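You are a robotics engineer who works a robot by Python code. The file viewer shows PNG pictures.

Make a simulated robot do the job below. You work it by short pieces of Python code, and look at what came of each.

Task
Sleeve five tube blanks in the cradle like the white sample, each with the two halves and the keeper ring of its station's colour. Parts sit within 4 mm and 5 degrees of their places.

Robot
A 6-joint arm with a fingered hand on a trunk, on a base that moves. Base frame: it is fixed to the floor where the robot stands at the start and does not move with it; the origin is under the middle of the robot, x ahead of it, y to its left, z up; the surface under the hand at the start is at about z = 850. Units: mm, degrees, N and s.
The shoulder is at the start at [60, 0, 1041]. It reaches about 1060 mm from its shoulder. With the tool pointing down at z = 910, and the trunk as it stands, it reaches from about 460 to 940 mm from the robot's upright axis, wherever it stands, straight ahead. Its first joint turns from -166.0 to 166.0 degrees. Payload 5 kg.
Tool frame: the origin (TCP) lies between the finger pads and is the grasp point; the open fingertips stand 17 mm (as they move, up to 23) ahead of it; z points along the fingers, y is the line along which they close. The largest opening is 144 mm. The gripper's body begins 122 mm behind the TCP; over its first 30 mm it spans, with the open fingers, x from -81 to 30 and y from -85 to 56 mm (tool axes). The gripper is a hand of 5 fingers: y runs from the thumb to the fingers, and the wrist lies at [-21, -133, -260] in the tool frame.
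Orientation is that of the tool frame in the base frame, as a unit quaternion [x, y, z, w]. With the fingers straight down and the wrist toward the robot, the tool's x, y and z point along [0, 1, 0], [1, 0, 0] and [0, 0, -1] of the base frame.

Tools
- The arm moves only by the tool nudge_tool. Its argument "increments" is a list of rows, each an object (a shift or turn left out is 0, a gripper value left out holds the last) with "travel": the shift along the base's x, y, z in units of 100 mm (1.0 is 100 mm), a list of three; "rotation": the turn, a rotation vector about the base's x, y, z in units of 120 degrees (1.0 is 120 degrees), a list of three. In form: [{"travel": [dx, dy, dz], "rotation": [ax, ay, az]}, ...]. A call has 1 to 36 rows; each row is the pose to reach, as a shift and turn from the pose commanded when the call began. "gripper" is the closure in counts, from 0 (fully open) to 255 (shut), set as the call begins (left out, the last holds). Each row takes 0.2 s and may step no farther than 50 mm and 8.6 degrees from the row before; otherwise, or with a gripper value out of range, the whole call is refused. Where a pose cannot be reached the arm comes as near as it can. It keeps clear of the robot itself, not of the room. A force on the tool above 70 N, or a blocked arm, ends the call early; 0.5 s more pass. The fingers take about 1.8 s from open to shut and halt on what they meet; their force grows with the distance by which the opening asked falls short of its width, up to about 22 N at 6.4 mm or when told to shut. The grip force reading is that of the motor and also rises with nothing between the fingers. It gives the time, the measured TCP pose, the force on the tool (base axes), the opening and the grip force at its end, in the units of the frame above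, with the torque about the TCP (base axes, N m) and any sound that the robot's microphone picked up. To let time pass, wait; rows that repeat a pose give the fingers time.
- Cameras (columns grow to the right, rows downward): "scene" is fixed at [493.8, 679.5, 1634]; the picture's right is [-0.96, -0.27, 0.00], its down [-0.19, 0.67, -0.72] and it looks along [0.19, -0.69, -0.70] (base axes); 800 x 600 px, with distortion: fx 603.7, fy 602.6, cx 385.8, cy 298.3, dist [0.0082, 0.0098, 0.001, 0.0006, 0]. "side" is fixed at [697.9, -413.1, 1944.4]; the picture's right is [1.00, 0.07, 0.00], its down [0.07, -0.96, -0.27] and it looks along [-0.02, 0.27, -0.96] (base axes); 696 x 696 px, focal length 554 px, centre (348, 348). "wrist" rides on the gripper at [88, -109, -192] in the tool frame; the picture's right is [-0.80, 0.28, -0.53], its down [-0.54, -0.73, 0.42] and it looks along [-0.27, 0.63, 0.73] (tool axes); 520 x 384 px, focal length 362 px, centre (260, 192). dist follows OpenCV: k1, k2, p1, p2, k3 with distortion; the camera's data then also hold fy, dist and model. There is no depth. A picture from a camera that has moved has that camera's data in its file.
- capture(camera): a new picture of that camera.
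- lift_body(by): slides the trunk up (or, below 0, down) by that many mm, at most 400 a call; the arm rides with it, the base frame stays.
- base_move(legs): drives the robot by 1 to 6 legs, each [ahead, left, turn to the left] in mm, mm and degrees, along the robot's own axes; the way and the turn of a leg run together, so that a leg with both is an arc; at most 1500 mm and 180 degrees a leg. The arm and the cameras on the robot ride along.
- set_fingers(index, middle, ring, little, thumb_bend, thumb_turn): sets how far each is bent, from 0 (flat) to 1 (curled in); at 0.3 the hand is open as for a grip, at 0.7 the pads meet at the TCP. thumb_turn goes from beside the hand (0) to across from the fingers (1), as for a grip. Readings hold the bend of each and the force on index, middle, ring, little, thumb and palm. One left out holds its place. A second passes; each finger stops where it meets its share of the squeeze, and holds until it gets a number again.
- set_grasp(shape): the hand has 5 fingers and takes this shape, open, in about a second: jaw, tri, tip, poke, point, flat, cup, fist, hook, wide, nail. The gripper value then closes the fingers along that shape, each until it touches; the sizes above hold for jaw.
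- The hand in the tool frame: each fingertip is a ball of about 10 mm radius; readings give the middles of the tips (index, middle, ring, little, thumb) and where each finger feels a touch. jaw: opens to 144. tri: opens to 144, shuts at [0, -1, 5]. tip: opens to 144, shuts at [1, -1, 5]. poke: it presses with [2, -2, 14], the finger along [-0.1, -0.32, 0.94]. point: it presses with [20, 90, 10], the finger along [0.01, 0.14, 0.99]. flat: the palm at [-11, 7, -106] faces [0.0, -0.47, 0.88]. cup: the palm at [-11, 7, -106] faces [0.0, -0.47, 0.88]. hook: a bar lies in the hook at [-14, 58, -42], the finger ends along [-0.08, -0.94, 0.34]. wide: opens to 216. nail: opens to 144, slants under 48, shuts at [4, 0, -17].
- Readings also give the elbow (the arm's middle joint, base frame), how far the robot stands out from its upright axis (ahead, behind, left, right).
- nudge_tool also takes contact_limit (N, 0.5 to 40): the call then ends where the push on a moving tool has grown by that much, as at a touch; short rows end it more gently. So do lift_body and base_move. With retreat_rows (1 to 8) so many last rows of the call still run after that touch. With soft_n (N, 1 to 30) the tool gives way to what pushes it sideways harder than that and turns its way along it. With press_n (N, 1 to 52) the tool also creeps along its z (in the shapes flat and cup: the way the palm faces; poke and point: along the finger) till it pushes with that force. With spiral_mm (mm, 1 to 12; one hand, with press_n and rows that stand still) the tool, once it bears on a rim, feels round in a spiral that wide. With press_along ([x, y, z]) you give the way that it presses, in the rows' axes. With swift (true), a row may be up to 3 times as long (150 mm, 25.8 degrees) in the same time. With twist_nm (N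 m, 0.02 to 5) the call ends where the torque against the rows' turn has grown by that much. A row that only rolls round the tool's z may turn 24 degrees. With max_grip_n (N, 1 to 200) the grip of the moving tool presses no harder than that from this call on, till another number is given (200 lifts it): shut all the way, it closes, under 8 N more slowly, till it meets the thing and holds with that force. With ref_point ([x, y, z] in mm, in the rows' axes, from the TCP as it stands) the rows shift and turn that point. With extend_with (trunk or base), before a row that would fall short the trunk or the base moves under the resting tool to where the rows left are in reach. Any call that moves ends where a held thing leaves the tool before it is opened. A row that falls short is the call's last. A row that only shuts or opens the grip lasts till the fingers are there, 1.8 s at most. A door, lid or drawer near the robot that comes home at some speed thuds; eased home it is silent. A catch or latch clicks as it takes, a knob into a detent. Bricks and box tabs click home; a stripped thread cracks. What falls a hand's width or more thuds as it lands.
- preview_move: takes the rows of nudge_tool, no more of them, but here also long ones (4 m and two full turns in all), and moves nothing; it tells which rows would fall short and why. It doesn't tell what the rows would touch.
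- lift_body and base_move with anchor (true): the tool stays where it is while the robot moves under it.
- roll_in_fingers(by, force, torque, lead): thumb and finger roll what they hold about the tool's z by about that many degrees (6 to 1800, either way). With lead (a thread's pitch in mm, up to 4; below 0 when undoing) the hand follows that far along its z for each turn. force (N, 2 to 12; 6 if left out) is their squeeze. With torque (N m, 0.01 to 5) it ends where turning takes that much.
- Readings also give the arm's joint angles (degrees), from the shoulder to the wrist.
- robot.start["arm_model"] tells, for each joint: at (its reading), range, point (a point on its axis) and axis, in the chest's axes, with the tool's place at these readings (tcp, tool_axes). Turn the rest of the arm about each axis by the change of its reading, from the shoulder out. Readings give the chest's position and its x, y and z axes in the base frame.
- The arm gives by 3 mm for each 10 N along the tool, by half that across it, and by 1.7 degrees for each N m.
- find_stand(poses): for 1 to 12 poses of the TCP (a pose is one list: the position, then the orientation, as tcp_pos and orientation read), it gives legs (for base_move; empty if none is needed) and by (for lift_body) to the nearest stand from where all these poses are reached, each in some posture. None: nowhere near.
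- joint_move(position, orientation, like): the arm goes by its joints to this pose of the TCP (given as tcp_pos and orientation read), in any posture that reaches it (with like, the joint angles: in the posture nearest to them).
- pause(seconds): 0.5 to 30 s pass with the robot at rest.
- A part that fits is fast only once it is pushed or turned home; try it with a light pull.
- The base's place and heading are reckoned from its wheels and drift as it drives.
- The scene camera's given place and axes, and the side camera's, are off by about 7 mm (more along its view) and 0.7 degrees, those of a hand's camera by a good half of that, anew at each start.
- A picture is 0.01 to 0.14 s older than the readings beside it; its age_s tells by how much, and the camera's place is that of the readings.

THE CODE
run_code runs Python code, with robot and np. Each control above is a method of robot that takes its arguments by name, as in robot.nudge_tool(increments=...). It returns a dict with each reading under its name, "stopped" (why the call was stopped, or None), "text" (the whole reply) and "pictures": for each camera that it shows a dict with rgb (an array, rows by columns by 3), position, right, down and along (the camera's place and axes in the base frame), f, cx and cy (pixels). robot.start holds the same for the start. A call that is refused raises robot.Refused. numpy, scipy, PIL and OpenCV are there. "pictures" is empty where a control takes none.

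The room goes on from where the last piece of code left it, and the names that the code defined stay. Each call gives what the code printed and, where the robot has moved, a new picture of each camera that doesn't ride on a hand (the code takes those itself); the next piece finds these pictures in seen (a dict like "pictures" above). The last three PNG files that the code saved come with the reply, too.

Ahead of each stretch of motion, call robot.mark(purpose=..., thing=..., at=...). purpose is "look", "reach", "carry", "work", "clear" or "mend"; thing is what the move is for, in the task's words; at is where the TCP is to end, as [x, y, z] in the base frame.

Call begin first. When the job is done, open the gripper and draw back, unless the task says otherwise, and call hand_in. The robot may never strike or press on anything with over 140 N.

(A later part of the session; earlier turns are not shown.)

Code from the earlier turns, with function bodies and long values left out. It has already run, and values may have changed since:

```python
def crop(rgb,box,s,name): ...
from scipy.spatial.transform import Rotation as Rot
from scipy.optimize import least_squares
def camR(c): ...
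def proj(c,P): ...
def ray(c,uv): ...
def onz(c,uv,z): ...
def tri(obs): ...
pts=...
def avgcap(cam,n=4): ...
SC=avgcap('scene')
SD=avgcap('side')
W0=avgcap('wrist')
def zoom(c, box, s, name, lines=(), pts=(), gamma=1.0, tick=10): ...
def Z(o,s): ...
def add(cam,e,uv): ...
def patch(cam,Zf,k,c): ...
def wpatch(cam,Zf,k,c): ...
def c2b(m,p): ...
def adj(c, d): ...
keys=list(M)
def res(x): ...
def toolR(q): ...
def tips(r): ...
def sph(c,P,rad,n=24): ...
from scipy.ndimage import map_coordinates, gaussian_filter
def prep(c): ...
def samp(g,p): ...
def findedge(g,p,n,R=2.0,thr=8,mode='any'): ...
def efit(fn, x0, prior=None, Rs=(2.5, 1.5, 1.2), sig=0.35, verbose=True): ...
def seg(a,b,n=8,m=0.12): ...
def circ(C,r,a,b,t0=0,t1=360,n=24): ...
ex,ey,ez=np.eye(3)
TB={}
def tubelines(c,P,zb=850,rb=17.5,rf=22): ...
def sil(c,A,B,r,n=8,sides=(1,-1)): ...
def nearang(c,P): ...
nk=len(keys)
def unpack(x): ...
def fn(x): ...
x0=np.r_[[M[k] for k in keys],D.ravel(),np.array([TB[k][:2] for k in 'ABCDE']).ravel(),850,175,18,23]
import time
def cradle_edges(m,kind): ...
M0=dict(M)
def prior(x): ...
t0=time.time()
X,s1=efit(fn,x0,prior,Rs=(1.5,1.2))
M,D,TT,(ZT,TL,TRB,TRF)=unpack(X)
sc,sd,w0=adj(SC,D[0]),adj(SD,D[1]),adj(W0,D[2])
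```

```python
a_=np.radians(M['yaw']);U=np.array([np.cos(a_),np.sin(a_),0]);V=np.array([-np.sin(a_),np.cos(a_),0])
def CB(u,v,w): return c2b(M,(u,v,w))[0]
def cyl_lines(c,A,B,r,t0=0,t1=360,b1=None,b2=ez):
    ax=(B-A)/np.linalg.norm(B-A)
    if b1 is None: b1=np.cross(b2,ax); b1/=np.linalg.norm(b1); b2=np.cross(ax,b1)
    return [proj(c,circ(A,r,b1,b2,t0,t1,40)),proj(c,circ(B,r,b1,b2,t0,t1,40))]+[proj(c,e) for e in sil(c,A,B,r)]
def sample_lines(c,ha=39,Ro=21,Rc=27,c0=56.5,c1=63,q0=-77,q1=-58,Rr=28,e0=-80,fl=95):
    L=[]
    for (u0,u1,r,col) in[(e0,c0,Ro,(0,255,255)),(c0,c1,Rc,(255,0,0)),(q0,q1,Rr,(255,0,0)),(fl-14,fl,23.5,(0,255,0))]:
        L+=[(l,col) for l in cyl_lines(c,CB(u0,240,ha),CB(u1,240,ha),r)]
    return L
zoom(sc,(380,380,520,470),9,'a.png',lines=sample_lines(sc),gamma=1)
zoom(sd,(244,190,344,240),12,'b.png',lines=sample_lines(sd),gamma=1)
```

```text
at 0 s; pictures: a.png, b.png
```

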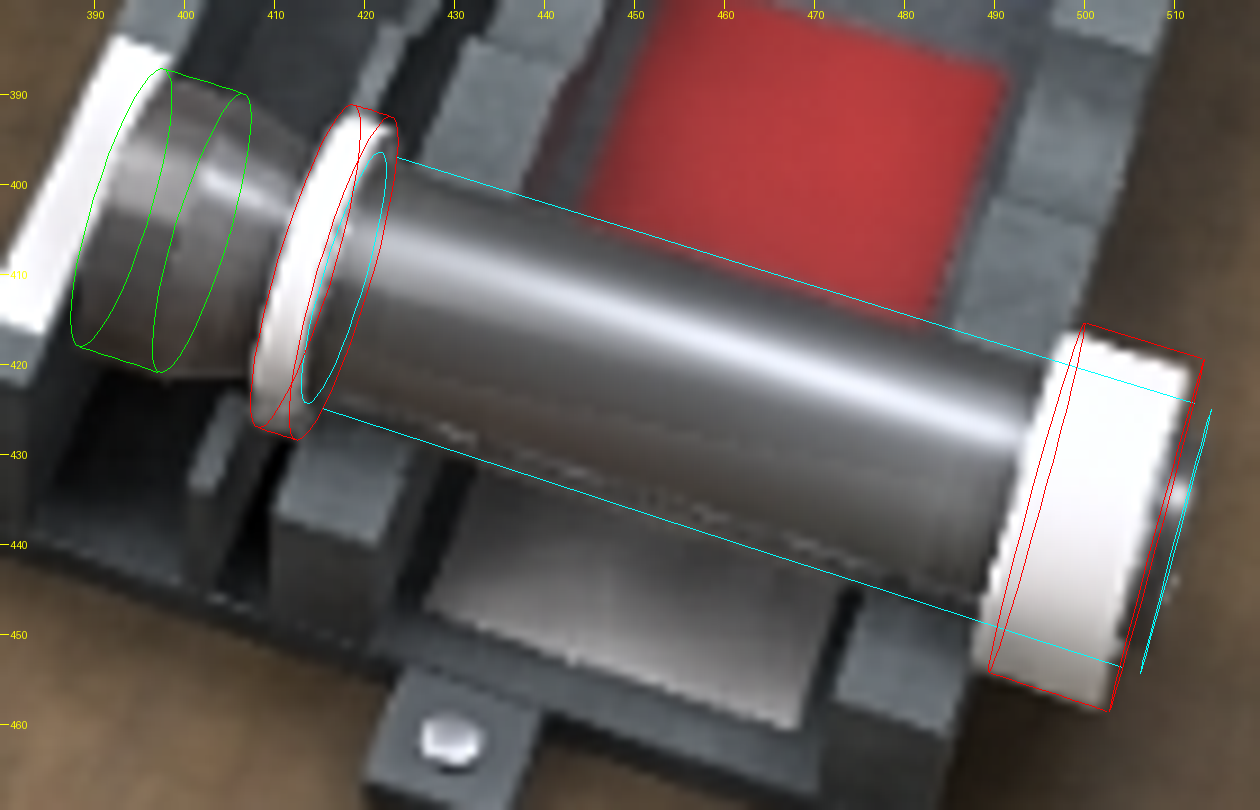

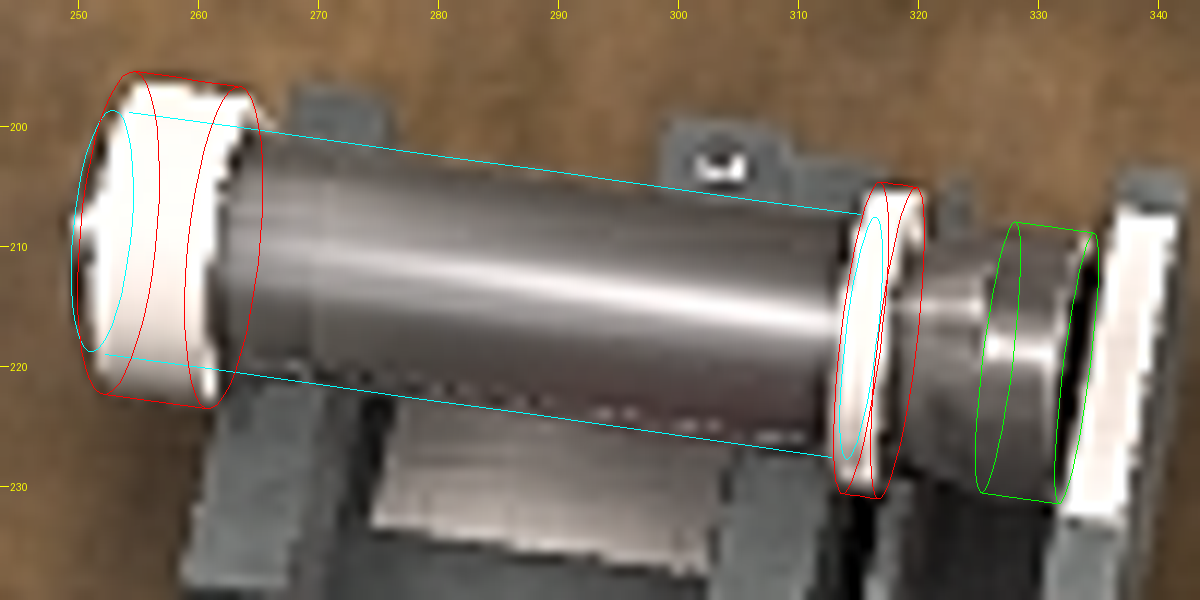

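```python
def fnS(x):
    ha,Ro,Rc,c0,c1,q0,q1,Rr,v=x
    out=[]
    for c in (sc,sd):
        out+=[(c,e,'any') for e in sil(c,CB(-30,v,ha),CB(30,v,ha),Ro,10)]
        out+=[(c,e,'any') for e in sil(c,CB(q0+2,v,ha),CB(q1-2,v,ha),Rr,5)]
        a=np.degrees(np.arctan2((c['position']-CB(0,v,ha))[2],(c['position']-CB(0,v,ha))@V))
        for u,r in((c0,Rc),(c1,Rc),(q0,Rr),(q1,Rr)): out.append((c,circ(CB(u,v,ha),r,V,ez,a-60,a+60,12),'any'))
    return out
xs,_=efit(fnS,[38,20.7,26,56.5,63,-75.5,-55.5,27,240],lambda x:np.array([(x[2]-26)/1]),Rs=(1.2,1));print(np.round(xs,2).tolist())
init={'Dpurple':((381,146),(442,151)),'Tblue':((436,176),(374,169)),'Dblue':((370,198),(433,205)),'Tred':((428,240),(363,233)),'Dyellow':((358,269),(424,276)),
'Tgreen':((418,309),(352,299)),'Dred':((415,342),(346,338)),'Tpurple':((409,383),(339,372)),'Dgreen':((336,406),(405,423)),'Tyellow':((398,463),(326,452))}
H={}
for k,(a,b) in init.items():
    z=885 if k[0]=='T' else 885
    A=onz(sd,np.array(a)-.5,z+(8 if k[0]=='D' else 0));B=onz(sd,np.array(b)-.5,z+(8 if k[0]=='D' else 0))
    d=A-B; H[k]=np.array([*(A[:2]-d[:2]/np.linalg.norm(d[:2])*67),z,np.degrees(np.arctan2(d[1],d[0])),0,0]); print(k,H[k],np.linalg.norm(d))
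HL=141;Ro=20.7;Ri=18.2;Rc=26;TC=6.5
def hframe(h):
    R=Rot.from_euler('ZYX',[h[3],h[4],h[5]],degrees=True).as_matrix(); return np.array(h[:3]),R[:,0],R[:,1],R[:,2]
def half_lines(c,h,dome):
    C,a,b,n=hframe(h); t=(0,180) if dome else (180,360)
    e0=C-a*HL/2;e1=C+a*(HL/2-TC);e2=C+a*HL/2
    L=[circ(e0,Ro,b,n,*t),circ(e1,Rc,b,n,*t),circ(e2,Rc,b,n,*t),seg(e0+b*Ro,e1+b*Ro,2,0),seg(e0-b*Ro,e1-b*Ro,2,0)]
    for s_ in(1,-1): L.append(np.array([e1+s_*b*Ri,e1+s_*b*Rc,e2+s_*b*Rc,e2+s_*b*Ri]))
    if dome: L+=sil(c,e0,e1,Ro)
    return [proj(c,l) for l in L]
def allh(c): return sum([half_lines(c,h,k[0]=='D') for k,h in H.items()],[])
zoom(sc,(170,310,400,570),5,'a.png',lines=allh(sc));zoom(sd,(320,280,440,490),6,'b.png',lines=allh(sd));zoom(w0,(40,0,320,180),4,'c.png',lines=allh(w0))
```

```text
n 152 med px 0.16
[37.29, 21.01, 25.19, 55.76, 63.49, -75.41, -55.05, 26.76, 240.29]
Dpurple [787.5 354.4 885.  178.3   0.    0. ] 135.4384920836152
Tblue [778.3 297.8 885.   -3.7   0.    0. ] 137.23216921329043
Dblue [770.1 220.7 885.  176.6   0.    0. ] 136.12183573677444
Tred [764.6 140.8 885.   -3.1   0.    0. ] 138.74746608358123
Dyellow [754.3  54.  885.  177.1   0.    0. ] 137.0921368544645
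Tgreen [748.3 -13.3 885.   -5.5   0.    0. ] 136.6147436089498
Dred [743.2 -93.2 885.    0.2   0.    0. ] 137.83469750986586
Tpurple [ 735.3 -169.1  885.    -5.5    0.     0. ] 139.57172910847336
Dgreen [ 728.1 -243.7  885.   169.8    0.     0. ] 136.2354449316444
Tyellow [ 719.8 -325.6  885.    -4.9    0.     0. ] 137.84182246639438
at 0 s; pictures: a.png, b.png, c.png
```

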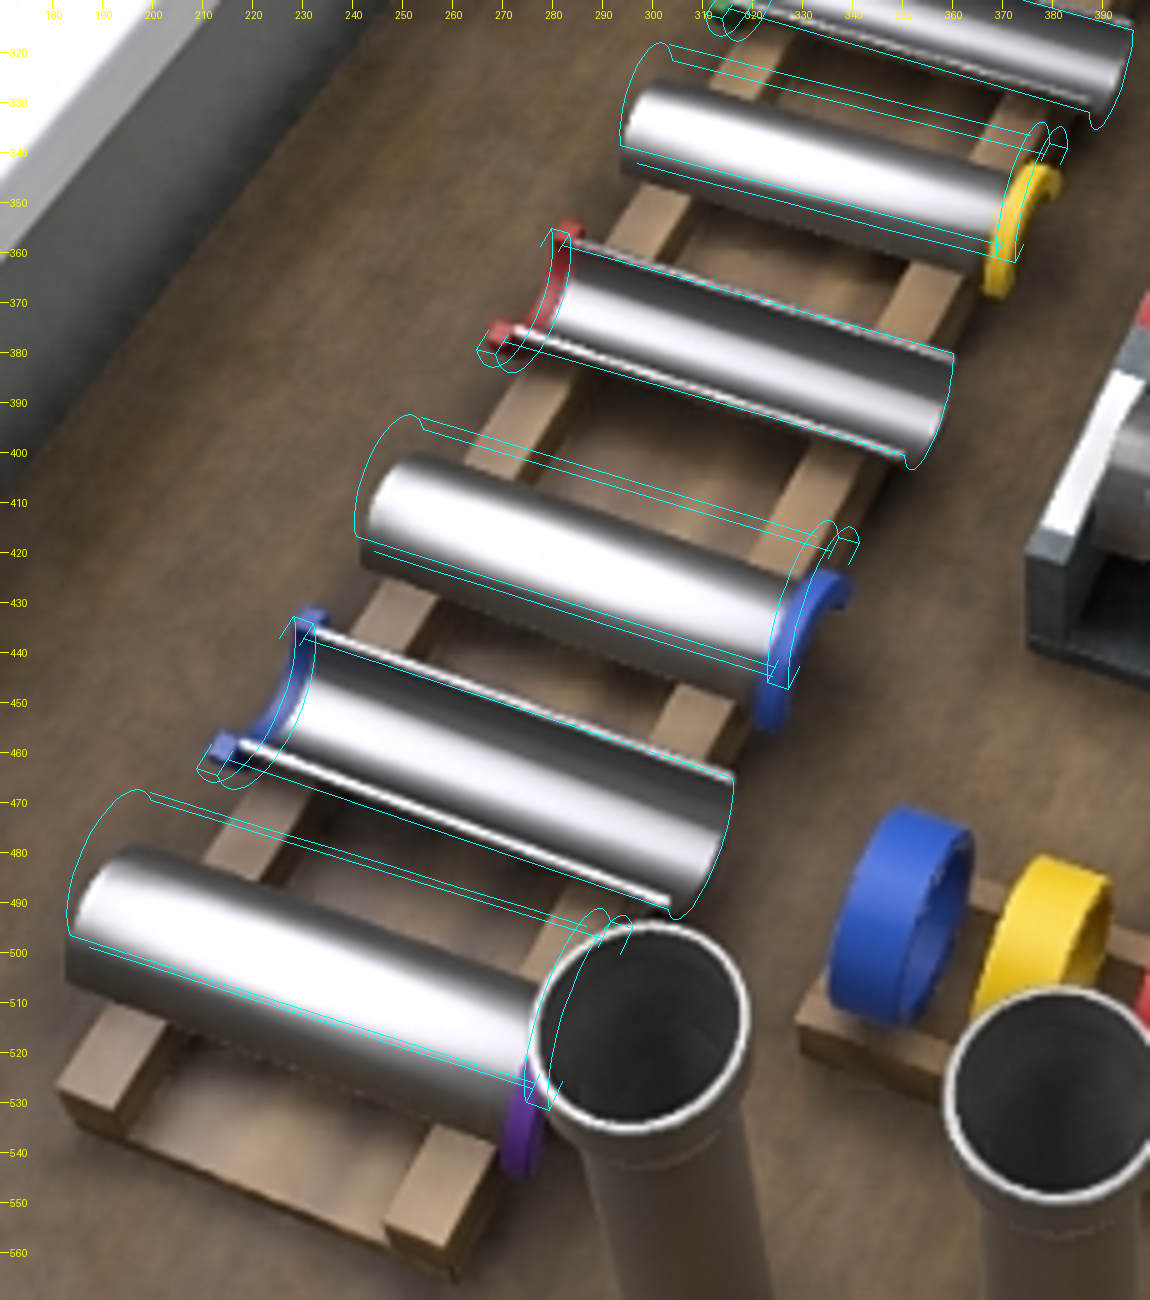

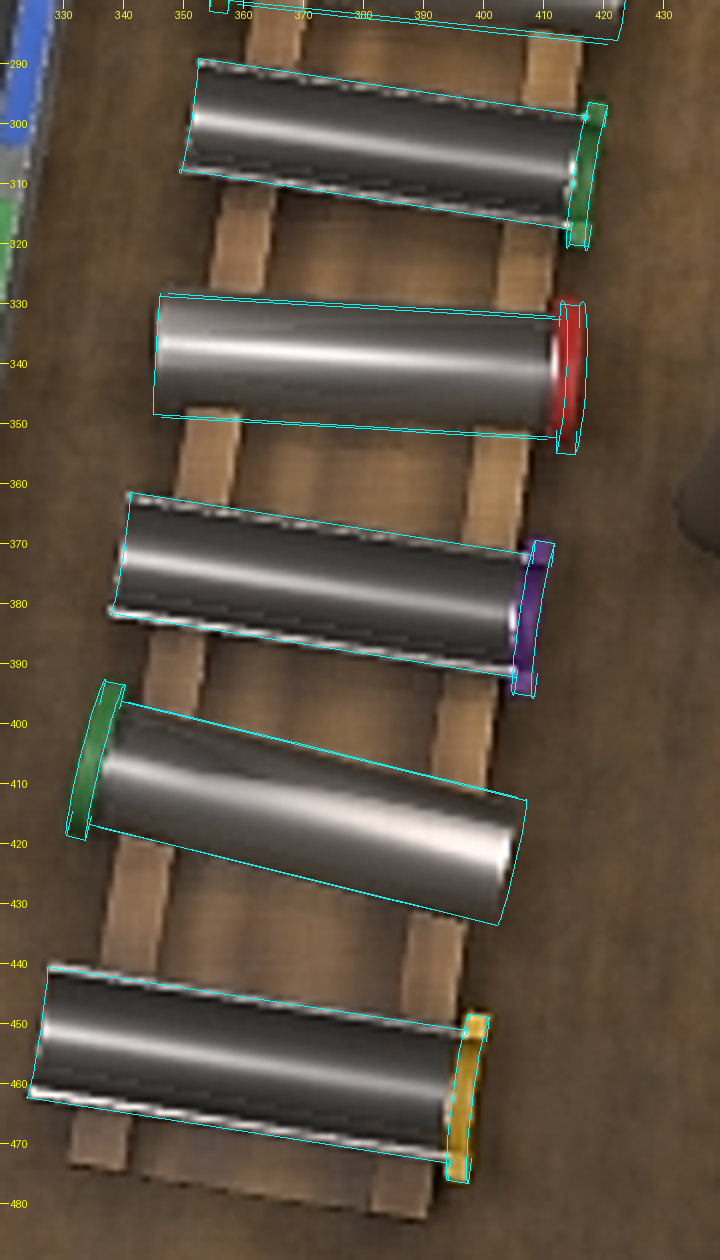

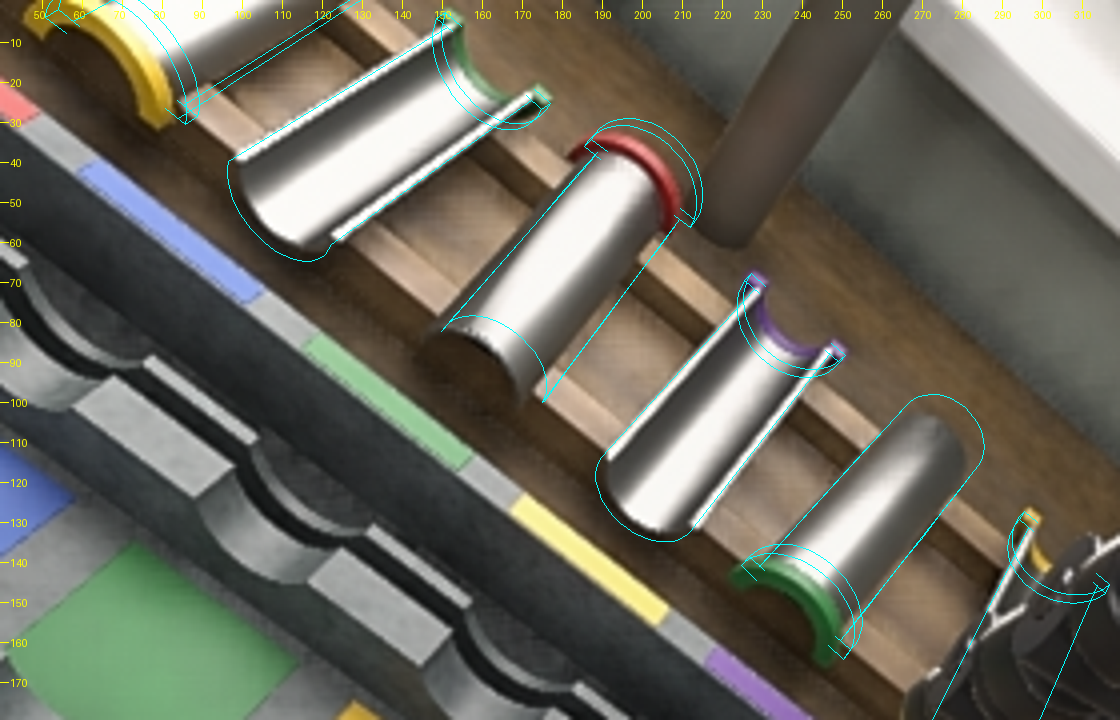

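```python
for k,(a,b) in init.items():
    z=886.5 if k[0]=='T' else 875
    A=onz(sd,np.array(a)-.5,z+(8 if k[0]=='D' else 0));B=onz(sd,np.array(b)-.5,z+(8 if k[0]=='D' else 0))
    d=A-B; H[k]=np.array([*(A[:2]-d[:2]/np.linalg.norm(d[:2])*67),z,np.degrees(np.arctan2(d[1],d[0])),0,0])
    if k[0]=='D': H[k][1]+=3
def half_edges(c,h,dome,HL,Ro,Rc,TC,Ri=18):
    C,a,b,n=hframe(h)
    e0=C-a*HL/2;e1=C+a*(HL/2-TC);e2=C+a*HL/2
    v=c['position']-C; ang=np.degrees(np.arctan2(v@n,v@b)); out=[]
    if dome:
        s_=np.sign(v@b)
        out.append((c,seg(e0+s_*b*Ro,e1+s_*b*Ro,10,.05),'any'))
        ss=sil(c,e0,e1,Ro,10); out.append((c,max(ss,key=lambda e:(e[0]-C)@n),'any'))
        t0,t1=max(5,ang-70),min(175,ang+70)
        out+=[(c,circ(e0,Ro,b,n,t0,t1,10),'any'),(c,circ(e2,Rc,b,n,t0,t1,10),'sat'),(c,circ(e1,Rc,b,n,t0,t1,10),'sat')]
    else:
        rm=(Ro+Ri)/2
        for s_ in(1,-1):
            out.append((c,seg(e0+s_*b*rm,e1+s_*b*rm,14,.05),'ridge'))
        t0,t1=max(185,ang+180-50),min(355,ang+180+50)
        out+=[(c,circ(e0,Ri+.5,b,n,t0,t1,10),'any'),(c,circ(e2,Ri+.5,b,n,t0,t1,10),'sat'),(c,circ(e1,Ri,b,n,t0,t1,10),'sat')]
    return out
HK=list(H)
def visible(c,h,m=12):
    p=proj(c,h[:3])[0]; return m<p[0]<c['rgb'].shape[1]-m and m<p[1]<c['rgb'].shape[0]-m
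vis={k:[sc,sd]+([w0] if k in('Tgreen','Dred','Tpurple','Dgreen') else []) for k in HK}
HF={}
for k in HK:
    h0=H[k].copy()
    def f(x):
        return sum([half_edges(c,[*x[:4],0,x[4]],k[0]=='D',*x[5:9]) for c in vis[k]],[])
    x,_=efit(f,[*h0[:4],0,140,20.7,25.5,7],lambda x:np.array([x[4]/(4 if k[0]=='T' else .3),(x[5]-140)/3,(x[6]-20.7)/.5,(x[7]-25.5)/.7,(x[8]-7)/.7]),Rs=(2.5,1.5,1.2,1),verbose=False)
    HF[k]=x; print(k,np.round(x,2).tolist())
    H[k]=np.array([*x[:4],0,x[4]])
HL=140;Rc=25.5;TC=7
zoom(sc,(170,310,400,570),5,'a.png',lines=allh(sc));zoom(sd,(340,125,460,295),7,'b.png',lines=allh(sd));zoom(w0,(40,0,320,180),4,'c.png',lines=allh(w0))
```

```text
Dpurple [786.83, 365.84, 874.05, 176.19, 0.19, 138.66, 20.56, 24.42, 6.93]
Tblue [776.85, 296.51, 887.92, -5.3, -0.29, 139.84, 20.73, 25.5, 6.86]
Dblue [768.87, 227.04, 873.59, 174.41, 0.06, 139.77, 20.56, 24.06, 7.72]
Tred [762.85, 141.13, 887.73, -5.21, -0.27, 140.43, 20.69, 25.5, 7.26]
Dyellow [753.98, 59.91, 873.58, 175.6, -0.04, 139.99, 20.54, 24.25, 7.93]
Tgreen [745.16, -14.07, 888.28, -5.29, -0.06, 133.39, 20.81, 25.5, 0.21]
Dred [742.46, -88.01, 873.61, -0.31, 0.16, 140.85, 20.49, 25.59, 8.29]
Tpurple [733.94, -169.49, 888.28, -5.24, -0.57, 139.19, 20.69, 25.5, 6.24]
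Dgreen [726.69, -242.7, 873.58, 168.94, -0.26, 139.45, 20.62, 25.37, 7.07]
Tyellow [720.17, -325.12, 888.06, -5.12, -0.51, 140.22, 20.83, 25.5, 7.33]
at 0 s; pictures: a.png, b.png, c.png
```

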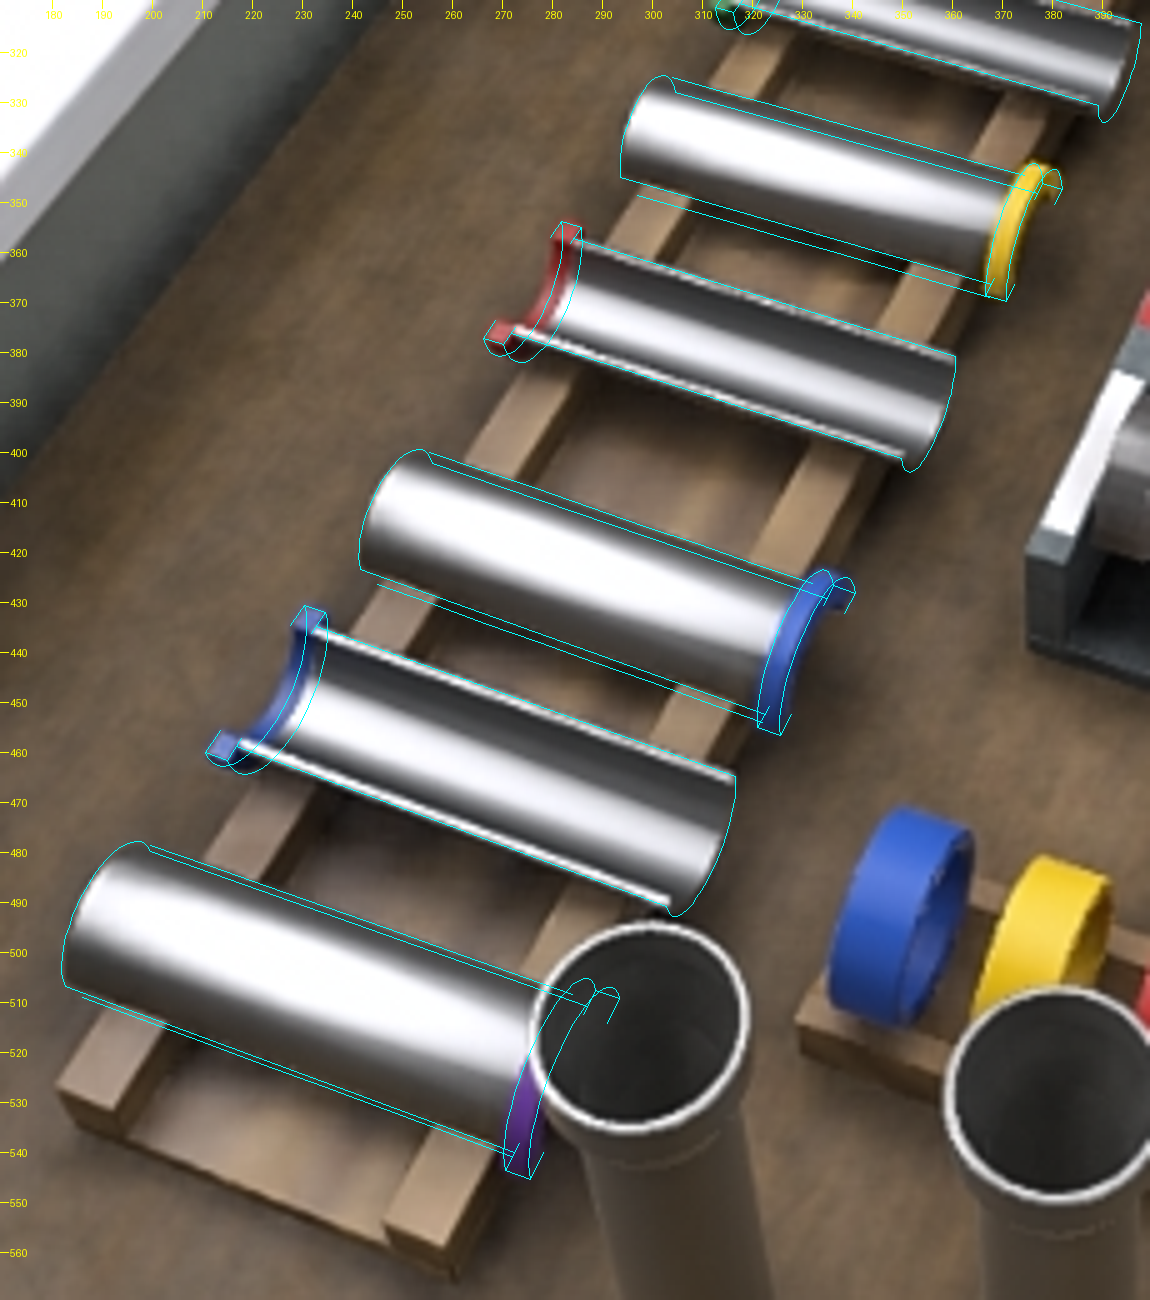

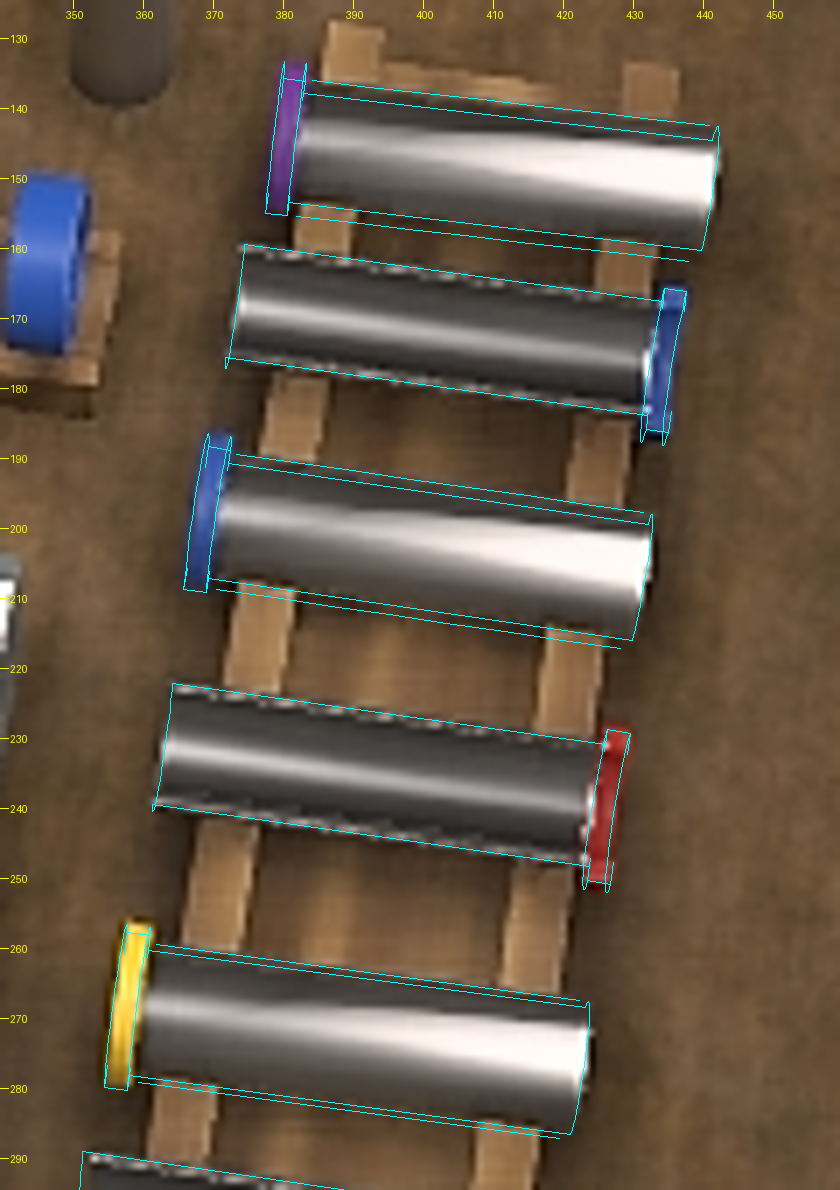

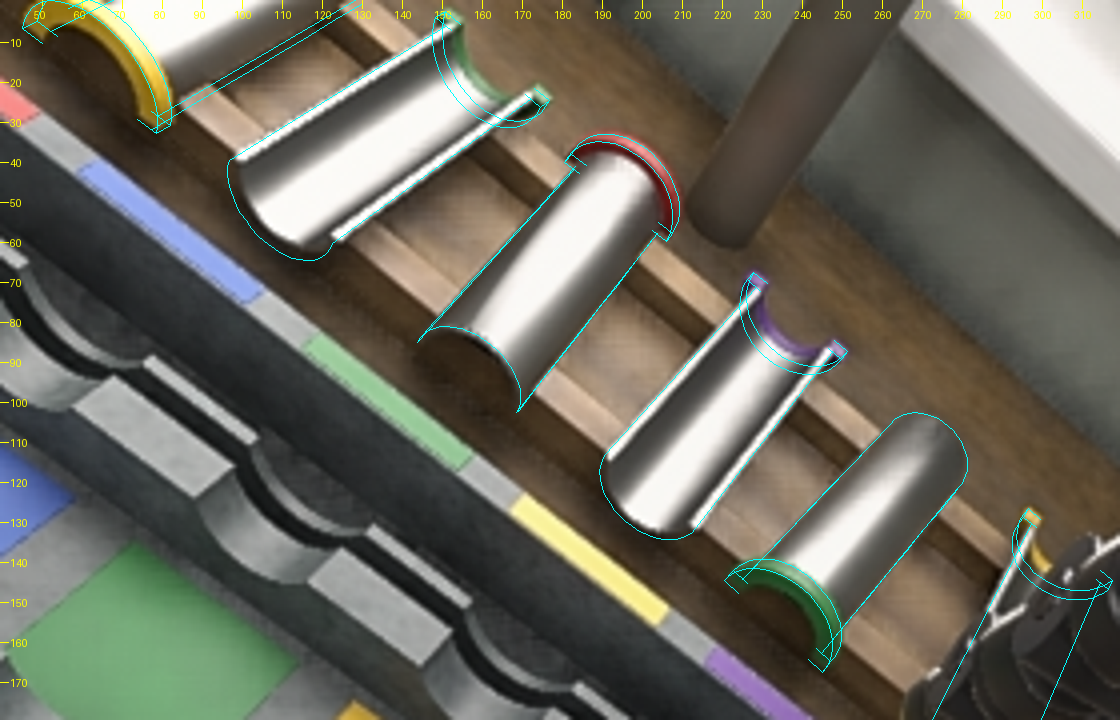

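```python
H['Tgreen'][0]+=3
for k in HK:
    def f(x): return sum([half_edges(c,[*x[:4],0,0],k[0]=='D',140,20.7,25.2,7) for c in vis[k]],[])
    x,_=efit(f,H[k][:4],None,Rs=(1.2,1),verbose=False)
    H[k]=np.array([*x[:4],0,0]); d=H[k][:3]-CB(0,0,0); print(k,np.round(x,2).tolist(),'uv',round(d@U,1),round(d@V,1))
RG={}
ri={'green':(275,153),'purple':(293,155.5),'red':(311,157.5),'yellow':(329,160),'blue':(346.5,162.5)}
rs_={'green':(467.5,536),'purple':(437,525.5),'red':(408.5,514),'yellow':(378.5,503),'blue':(349.5,493)}
def ring_edges(c,g,Rr=26.8,Wd=20,tl=0):
    a=np.radians(g[3]);ax=np.array([np.cos(a),np.sin(a),0]);b=np.cross(ez,ax);C=np.array(g[:3])
    v=c['position']-C;ang=np.degrees(np.arctan2(v[2],v@b))
    out=[(c,e,'any') for e in sil(c,C-ax*(Wd/2-2),C+ax*(Wd/2-2),Rr,5)]
    for s_ in(1,-1): out.append((c,circ(C+s_*ax*Wd/2,Rr,b,ez,ang-70,ang+70,14),'any'))
    return out
for k in ri:
    P,e=tri([(sc,np.array(rs_[k])-.5),(sd,np.array(ri[k])-.5)])
    x,_=efit(lambda x:ring_edges(sc,x,x[4],x[5])+ring_edges(sd,x,x[4],x[5]),[*P,-5.2,26.8,20],lambda x:np.array([(x[4]-26.8)/.5,(x[5]-20)/.5]),Rs=(2,1.2,1),verbose=False)
    RG[k]=x[:4];d=x[:3]-CB(0,0,0);print(k,P,np.round(x,2).tolist(),'uv',round(d@U,1),round(d@V,1))
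def ring_lines(c,g,Rr=26.8,Wd=20,Rin=21.7):
    a=np.radians(g[3]);ax=np.array([np.cos(a),np.sin(a),0]);C=np.array(g[:3])
    return cyl_lines(c,C-ax*Wd/2,C+ax*Wd/2,Rr)
zoom(sc,(325,460,495,580),8,'a.png',lines=sum([ring_lines(sc,g) for g in RG.values()],[]),gamma=.8)
zoom(sd,(260,130,365,190),12,'b.png',lines=sum([ring_lines(sd,g) for g in RG.values()],[]),gamma=.8)
zoom(sc,(325,460,425,540),12,'c.png',gamma=.8)
```

```text
Dpurple [786.97, 365.84, 873.73, 176.12] uv 233.1 458.0
Tblue [776.86, 296.51, 887.93, -5.31] uv 229.3 388.0
Dblue [769.09, 227.01, 873.47, 174.38] uv 227.9 318.1
Tred [762.9, 141.12, 887.72, -5.19] uv 229.6 232.0
Dyellow [754.28, 59.73, 873.36, 175.71] uv 228.4 150.1
Tgreen [748.5, -14.31, 888.03, -5.22] uv 229.4 75.9
Dred [742.27, -87.98, 873.56, -0.3] uv 229.9 1.9
Tpurple [734.08, -169.5, 888.65, -5.27] uv 229.1 -80.0
Dgreen [726.82, -242.67, 873.48, 168.8] uv 228.6 -153.5
Tyellow [720.09, -325.12, 888.08, -5.11] uv 229.4 -236.2
green [487.9 324.9 890.7] [488.45, 324.94, 889.34, -4.25, 26.53, 19.94] uv -60.5 390.1
purple [527.8 321.7 889.8] [528.15, 321.26, 889.23, -4.53, 26.74, 20.08] uv -20.6 390.0
red [567.2 317.9 891.5] [567.83, 317.78, 889.2, -3.53, 26.59, 19.94] uv 19.2 390.2
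yellow [607.9 314.  891.7] [607.45, 314.04, 891.76, -5.95, 25.61, 19.7] uv 59.0 390.0
blue [647.7 310.7 891.3] [647.31, 310.32, 889.57, -4.04, 26.68, 19.82] uv 99.1 390.0
at 0 s; pictures: a.png, b.png, c.png
```

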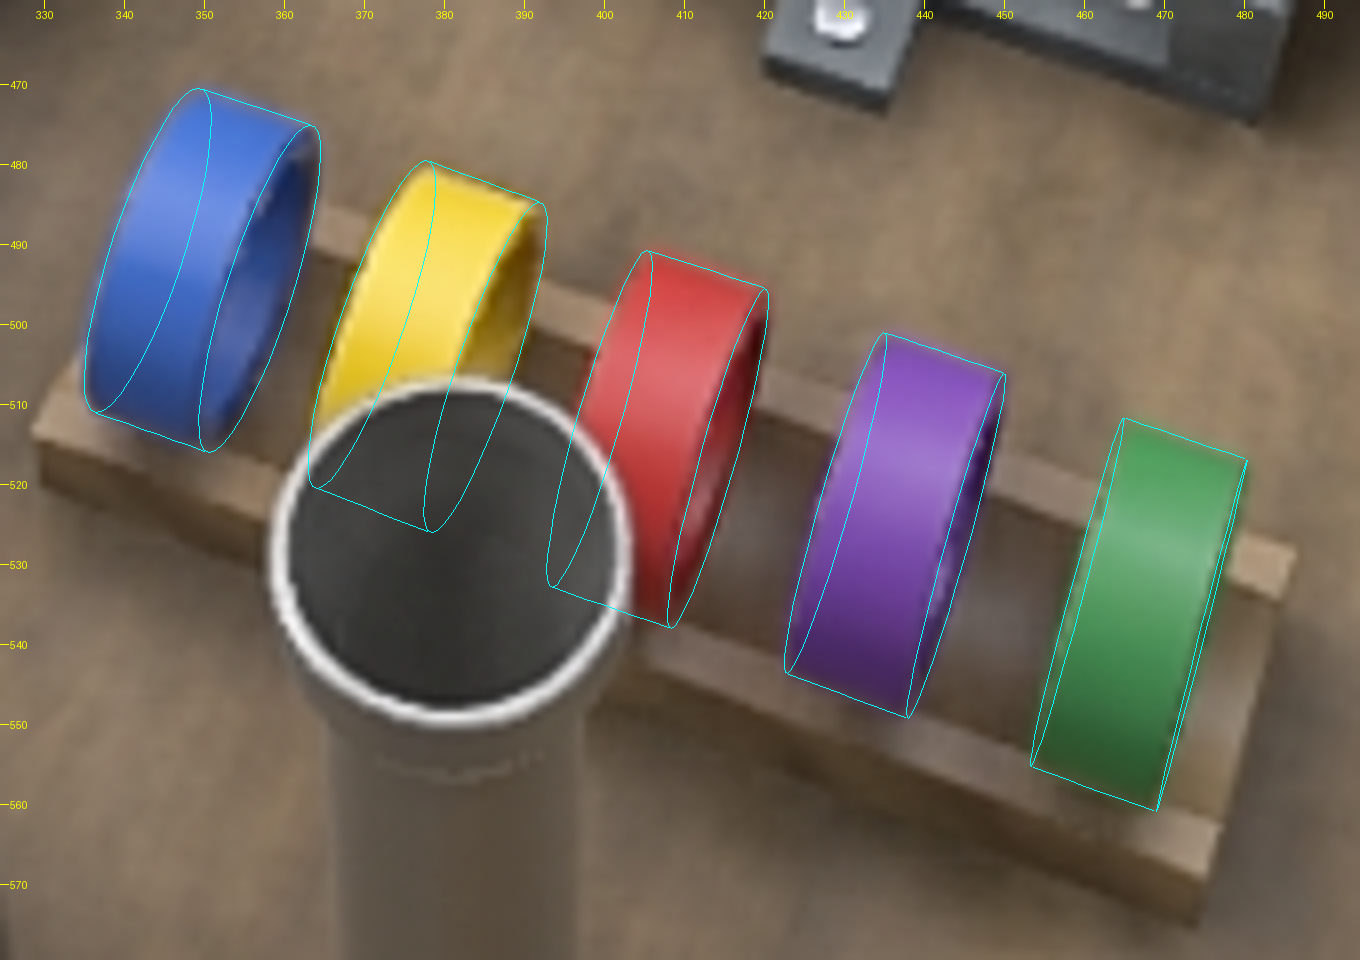

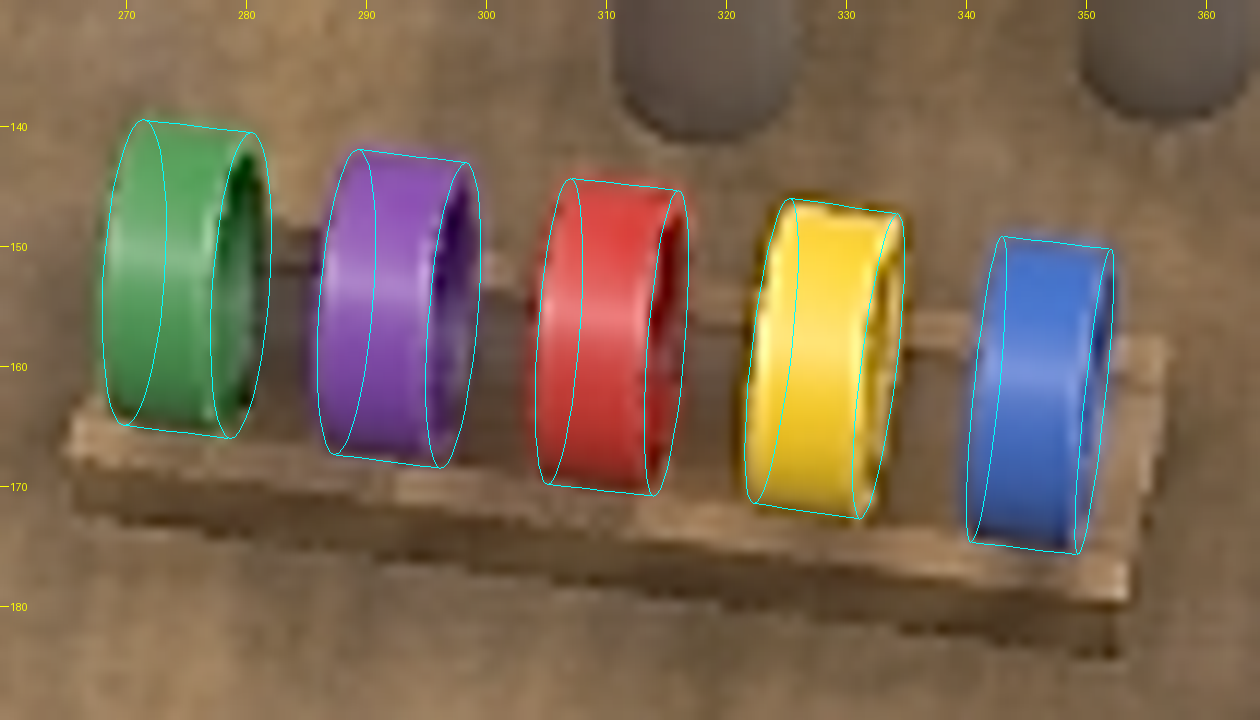

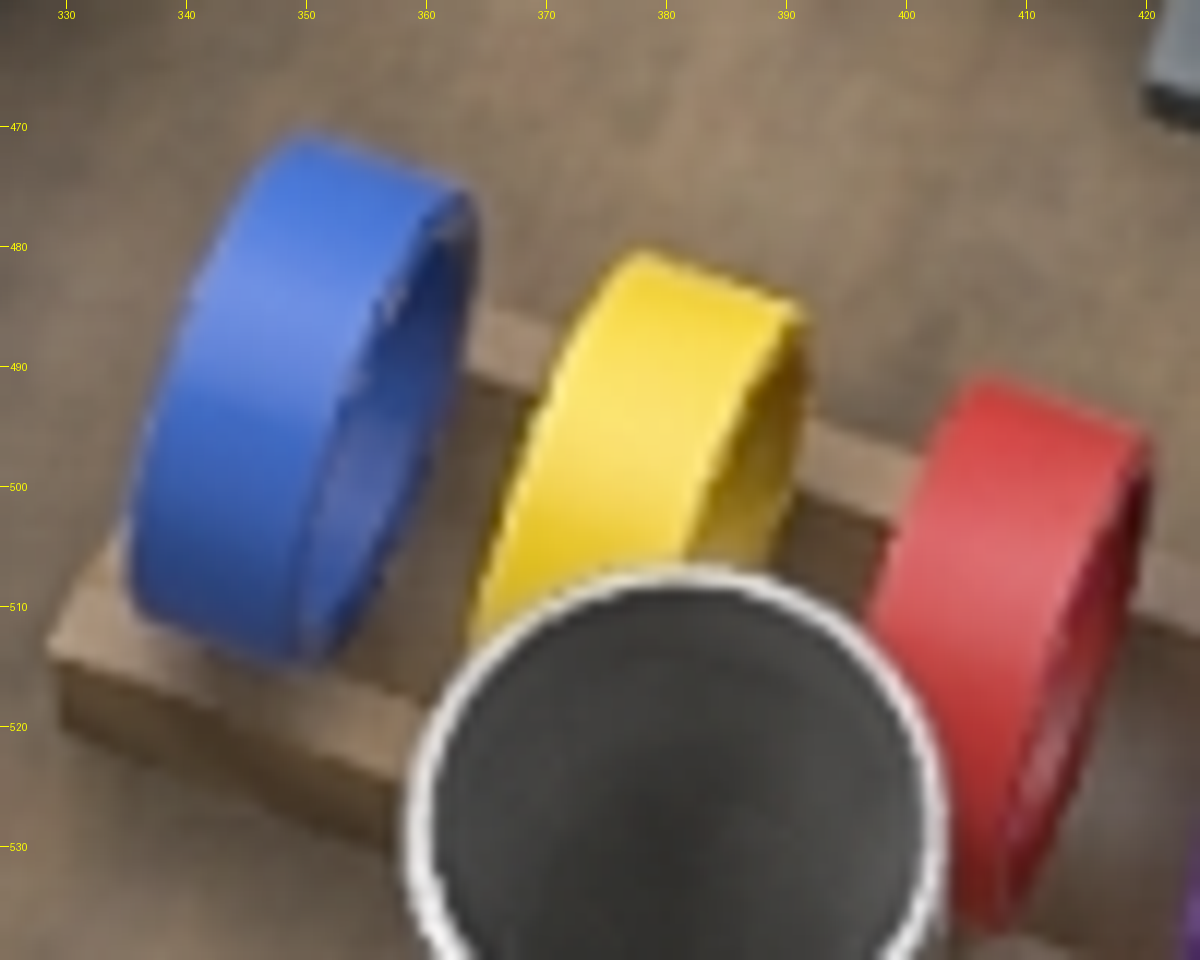

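```python
for k,u in zip(['green','purple','red','yellow','blue'],[-60.5,-20.6,19.2,59.1,99.1]):
    p=CB(u,390.1,0);RG[k]=np.array([p[0],p[1],889.3,M['yaw']])
AM=robot.start['arm_model'];JI=[0,1,3,4,5,6]
q0=np.array(AM['at'])[JI];JP=np.array(AM['point'])[JI];JA=np.array(AM['axis'])[JI];JA/=np.linalg.norm(JA,axis=1)[:,None];JR=np.array(AM['range'])[JI]
T0=np.array(AM['tcp']);R0=np.array(AM['tool_axes']).T;CH=np.array([-1.1,0.7,1040.5])
def fk(q,full=False):
    R=np.eye(3);t=np.zeros(3);P=[];A=[]
    for i in range(6):
        P.append(R@JP[i]+t+CH);A.append(R@JA[i])
        Ri=Rot.from_rotvec(JA[i]*np.radians(q[i]-q0[i])).as_matrix()
        t=t+R@(JP[i]-Ri@JP[i]);R=R@Ri
    return (R@T0+t+CH,R@R0,np.array(P),np.array(A)) if full else (R@T0+t+CH,R@R0)
def ik(p,R,q,it=60):
    q=np.array(q,float)
    for _ in range(it):
        t,Rc,P,A=fk(q,True);e=np.r_[p-t,200*Rot.from_matrix(R@Rc.T).as_rotvec()]
        if np.linalg.norm(e)<0.05:break
        J=np.vstack([np.cross(A,t-P).T,200*A.T]);dq=np.degrees(J.T@np.linalg.solve(J@J.T+4*np.eye(6),e))
        q=np.clip(q+dq*min(1,12/np.abs(dq).max()),JR[:,0],JR[:,1])
    return q,np.linalg.norm(e)
def RB(yaw=None,pitch=0,roll=0):
    # tool down, tool x at heading yaw; pitch about tool y, roll about tool x
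    a=np.radians(M['yaw'] if yaw is None else yaw);x=np.array([np.cos(a),np.sin(a),0]);z=-ez
    return np.stack([x,np.cross(z,x),z],1)@Rot.from_euler('XY',[roll,pitch],degrees=True).as_matrix()
def RH(head,tilt=0):
    a=np.radians(head);h=np.array([np.cos(a),np.sin(a),0]);t=np.radians(tilt)
    z=h*np.cos(t)-ez*np.sin(t);x=h*np.sin(t)+ez*np.cos(t);return np.stack([x,np.cross(z,x),z],1)
from scipy.spatial.transform import Slerp
def track(p0,Ra,p1,Rb,q,n=15):
    sl=Slerp([0,1],Rot.from_matrix([Ra,Rb]))
    for t in np.linspace(0,1,n)[1:]: q,e=ik(p0*(1-t)+p1*t,sl(t).as_matrix(),q)
    return q,e
p_,R_=fk(q0)
def chk(nm,p,R):
    q,e=track(p_,R_,np.array(p,float),R,q0);P=fk(q,True)[2];print(nm,q,'err',round(e,1),'wr',round(np.linalg.norm(P[4]-P[1])))
Y=M['yaw']
for k in HK:
    for o,y in(('B',Y),('A',Y+180)): chk(k+o,H[k][:3]+[0,0,8],RB(y))
ST=dict(red=160,blue=80,green=0,yellow=-80,purple=-160)
for k,v in ST.items():
    for o,y in(('B',Y),('A',Y+180)): chk('st '+k+o,CB(0,v,45),RB(y))
print('sill',tri([(sc,(339.5,147.5)),(sd,(468,496))]),tri([(sc,(323,143.5)),(sd,(490,497))]))
print('table corners',onz(sc,(371.5,151.5),850.6),onz(sd,(451,614),850.6),onz(sd,(152,564),850.6),onz(sd,(262,95),850.6),onz(sc,(68,543),850.6))
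zoom(sd,(400,400,560,640),5,'a.png')
```

```text
DpurpleB [-34.8  81.6   2.  -73.  139.8  77.6] err 95.9 wr 765
DpurpleA [-17.4  81.5   2.    4.   98.1 -97.4] err 10.1 wr 765
TblueB [-31.3  80.6   2.  -81.1 143.7  67.5] err 61.0 wr 765
TblueA [ -12.5   62.9   34.    10.9   87.8 -105.6] err 0.0 wr 754
DblueB [-27.2  73.6  16.8 -79.1 134.4  70. ] err 26.5 wr 767
DblueA [  -7.3   56.8   47.    13.7   84.9 -113.1] err 0.0 wr 732
TredB [-21.6  64.1  31.9 -77.4 125.6  71.2] err 0.0 wr 756
TredA [  -0.5   53.1   51.6   12.    89.3 -120.8] err 0.0 wr 722
DyellowB [-15.8  53.7  52.5 -68.8 108.2  81.6] err 0.0 wr 720
DyellowA [   6.1   52.6   54.4   10.8   91.9 -128.5] err 0.0 wr 716
TgreenB [-10.   48.1  60.3 -67.2 101.4  81.5] err 0.0 wr 701
TgreenA [  12.1   53.4   50.9    6.5   99.4 -134.6] err 0.0 wr 724
DredB [ -3.9  45.8  66.2 -65.2  93.   82.7] err 0.0 wr 683
DredA [  17.9   57.5   45.8    2.9  105.1 -141.1] err 0.0 wr 735
TpurpleB [  3.1  43.3  68.2 -64.6  88.3  79.1] err 0.0 wr 677
TpurpleA [  24.    64.9   30.3   -5.7  119.6 -148.9] err 0.0 wr 758
DgreenB [  9.4  44.3  68.8 -63.4  82.1  77.7] err 0.0 wr 675
DgreenA [  29.2   75.    14.   -12.7  131.2 -156.2] err 13.6 wr 768
TyellowB [ 16.3  45.7  64.2 -62.4  79.9  71. ] err 0.0 wr 689
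TyellowA [  34.6   78.     7.2  -16.4  137.8 -160.9] err 45.4 wr 767
st redB [-26.   18.6 105.5 -60.1  94.7 105.3] err 0.0 wr 527
st redA [   5.4   14.2  111.6   22.4   73.3 -134. ] err 0.0 wr 496
st blueB [-17.7  13.4 112.6 -60.9  87.7 103.4] err 0.0 wr 491
st blueA [  14.8   15.1  110.3   17.2   79.9 -142.4] err 0.0 wr 503
st greenB [ -8.3   9.9 117.2 -62.1  80.8 100.4] err 0.0 wr 467
st greenA [  23.8   17.9  106.5   11.3   86.7 -150.4] err 0.0 wr 522
st yellowB [  1.9   8.2 119.4 -63.1  73.8  96.4] err 0.0 wr 456
st yellowA [  31.9   22.3  100.2    5.2   93.8 -157.8] err 0.0 wr 552
st purpleB [ 12.4   8.6 118.9 -63.7  66.8  91.8] err 0.0 wr 458
st purpleA [  39.    28.2   91.4   -1.2  101.4 -164.8] err 0.0 wr 591
sill (array([ 899.9, -387.1,  975.3]), [array([-0.5, -0.1]), array([-0.6,  0.1])]) (array([ 936.3, -386.5,  979.4]), [array([-0.5, -0.1]), array([-0.6,  0.1])])
table corners [ 893.3 -593.1  850.6] [ 897.2 -592.4  850.6] [ 341.5 -543.2  850.6] [433.5 508.6 850.6] [987.5 457.5 850.6]
at 0 s; pictures: a.png
```

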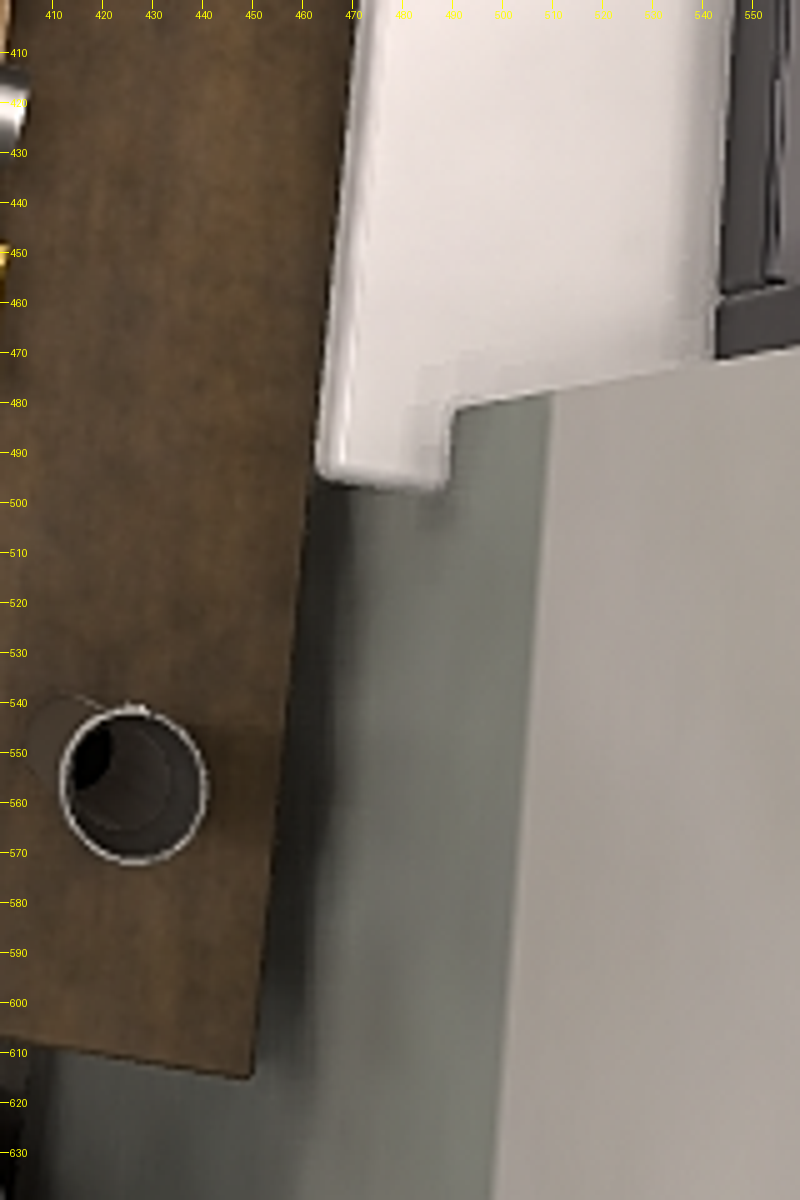

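```python
import copy
def hp(k,du=0,dz=0):
    C,a,b,n=hframe(H[k]); return C+a*du+ez*dz
robot.mark(purpose='reach',thing='yellow lower half',at=hp('Tyellow',6,8).round(1).tolist())
r=robot.set_grasp(shape='tri');print(r['text'])
s2=avgcap('scene',2);d2=avgcap('side',2);w1=avgcap('wrist',2)
sc2=adj(s2,D[0]);sd2=adj(d2,D[1]);T=tips(r)
zoom(sc2,(520,0,800,220),5,'a.png',lines=[sph(sc2,p,10) for p in T],gamma=0.7,tick=20)
zoom(w1,(0,0,520,384),2,'c.png',gamma=0.7,tick=20)
print({a:b for a,b in w1.items() if a!='rgb'}['position'].tolist(),W0['position'].tolist())
```

```text
time_s: 0.9
tcp_pos: [390.2, -232.0, 1089.3]
orientation: [0.708, 0.707, 0.0, 0.0]
force: [0.1, 0.0, -0.2]
torque: [0.01, 0.0, 0.0]
width: 143.3
gripper_force: 0.1
shape: tri
bend: [0.3, 0.3, 0.92, 0.93, 0.31, 0.97]
finger forces: [0.0, 0.0, 0.1, 0.0, 0.1, 0.0]
fingertips: [[11.6, 80.8, 5.6], [-11.9, 81.9, 6.2], [-35.5, -11.0, -71.5], [-52.2, -11.4, -81.1], [0.4, -83.2, 2.4]]
joint angles: [52.0, -20.8, 0.0, 121.3, 14.2, 69.6, -83.4]
elbow: [3.2, 69.3, 1385.3]
trunk travel left (down, up): [-450.0, 140.0]
robot x, y, heading: [-2.5, -0.2, 0.2]
stands out: [499.0, 319.0, 319.0, 321.0]
chest position: [-1.2, 0.7, 1040.5]
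chest axes: [[1.0, 0.0, 0.0], [0.0, 1.0, 0.0], [0.0, 0.0, 1.0]]
[282.8, -144.7, 1280.6] [282.9, -144.9, 1280.6]
at 1 s; pictures: scene, side, a.png, c.png
```

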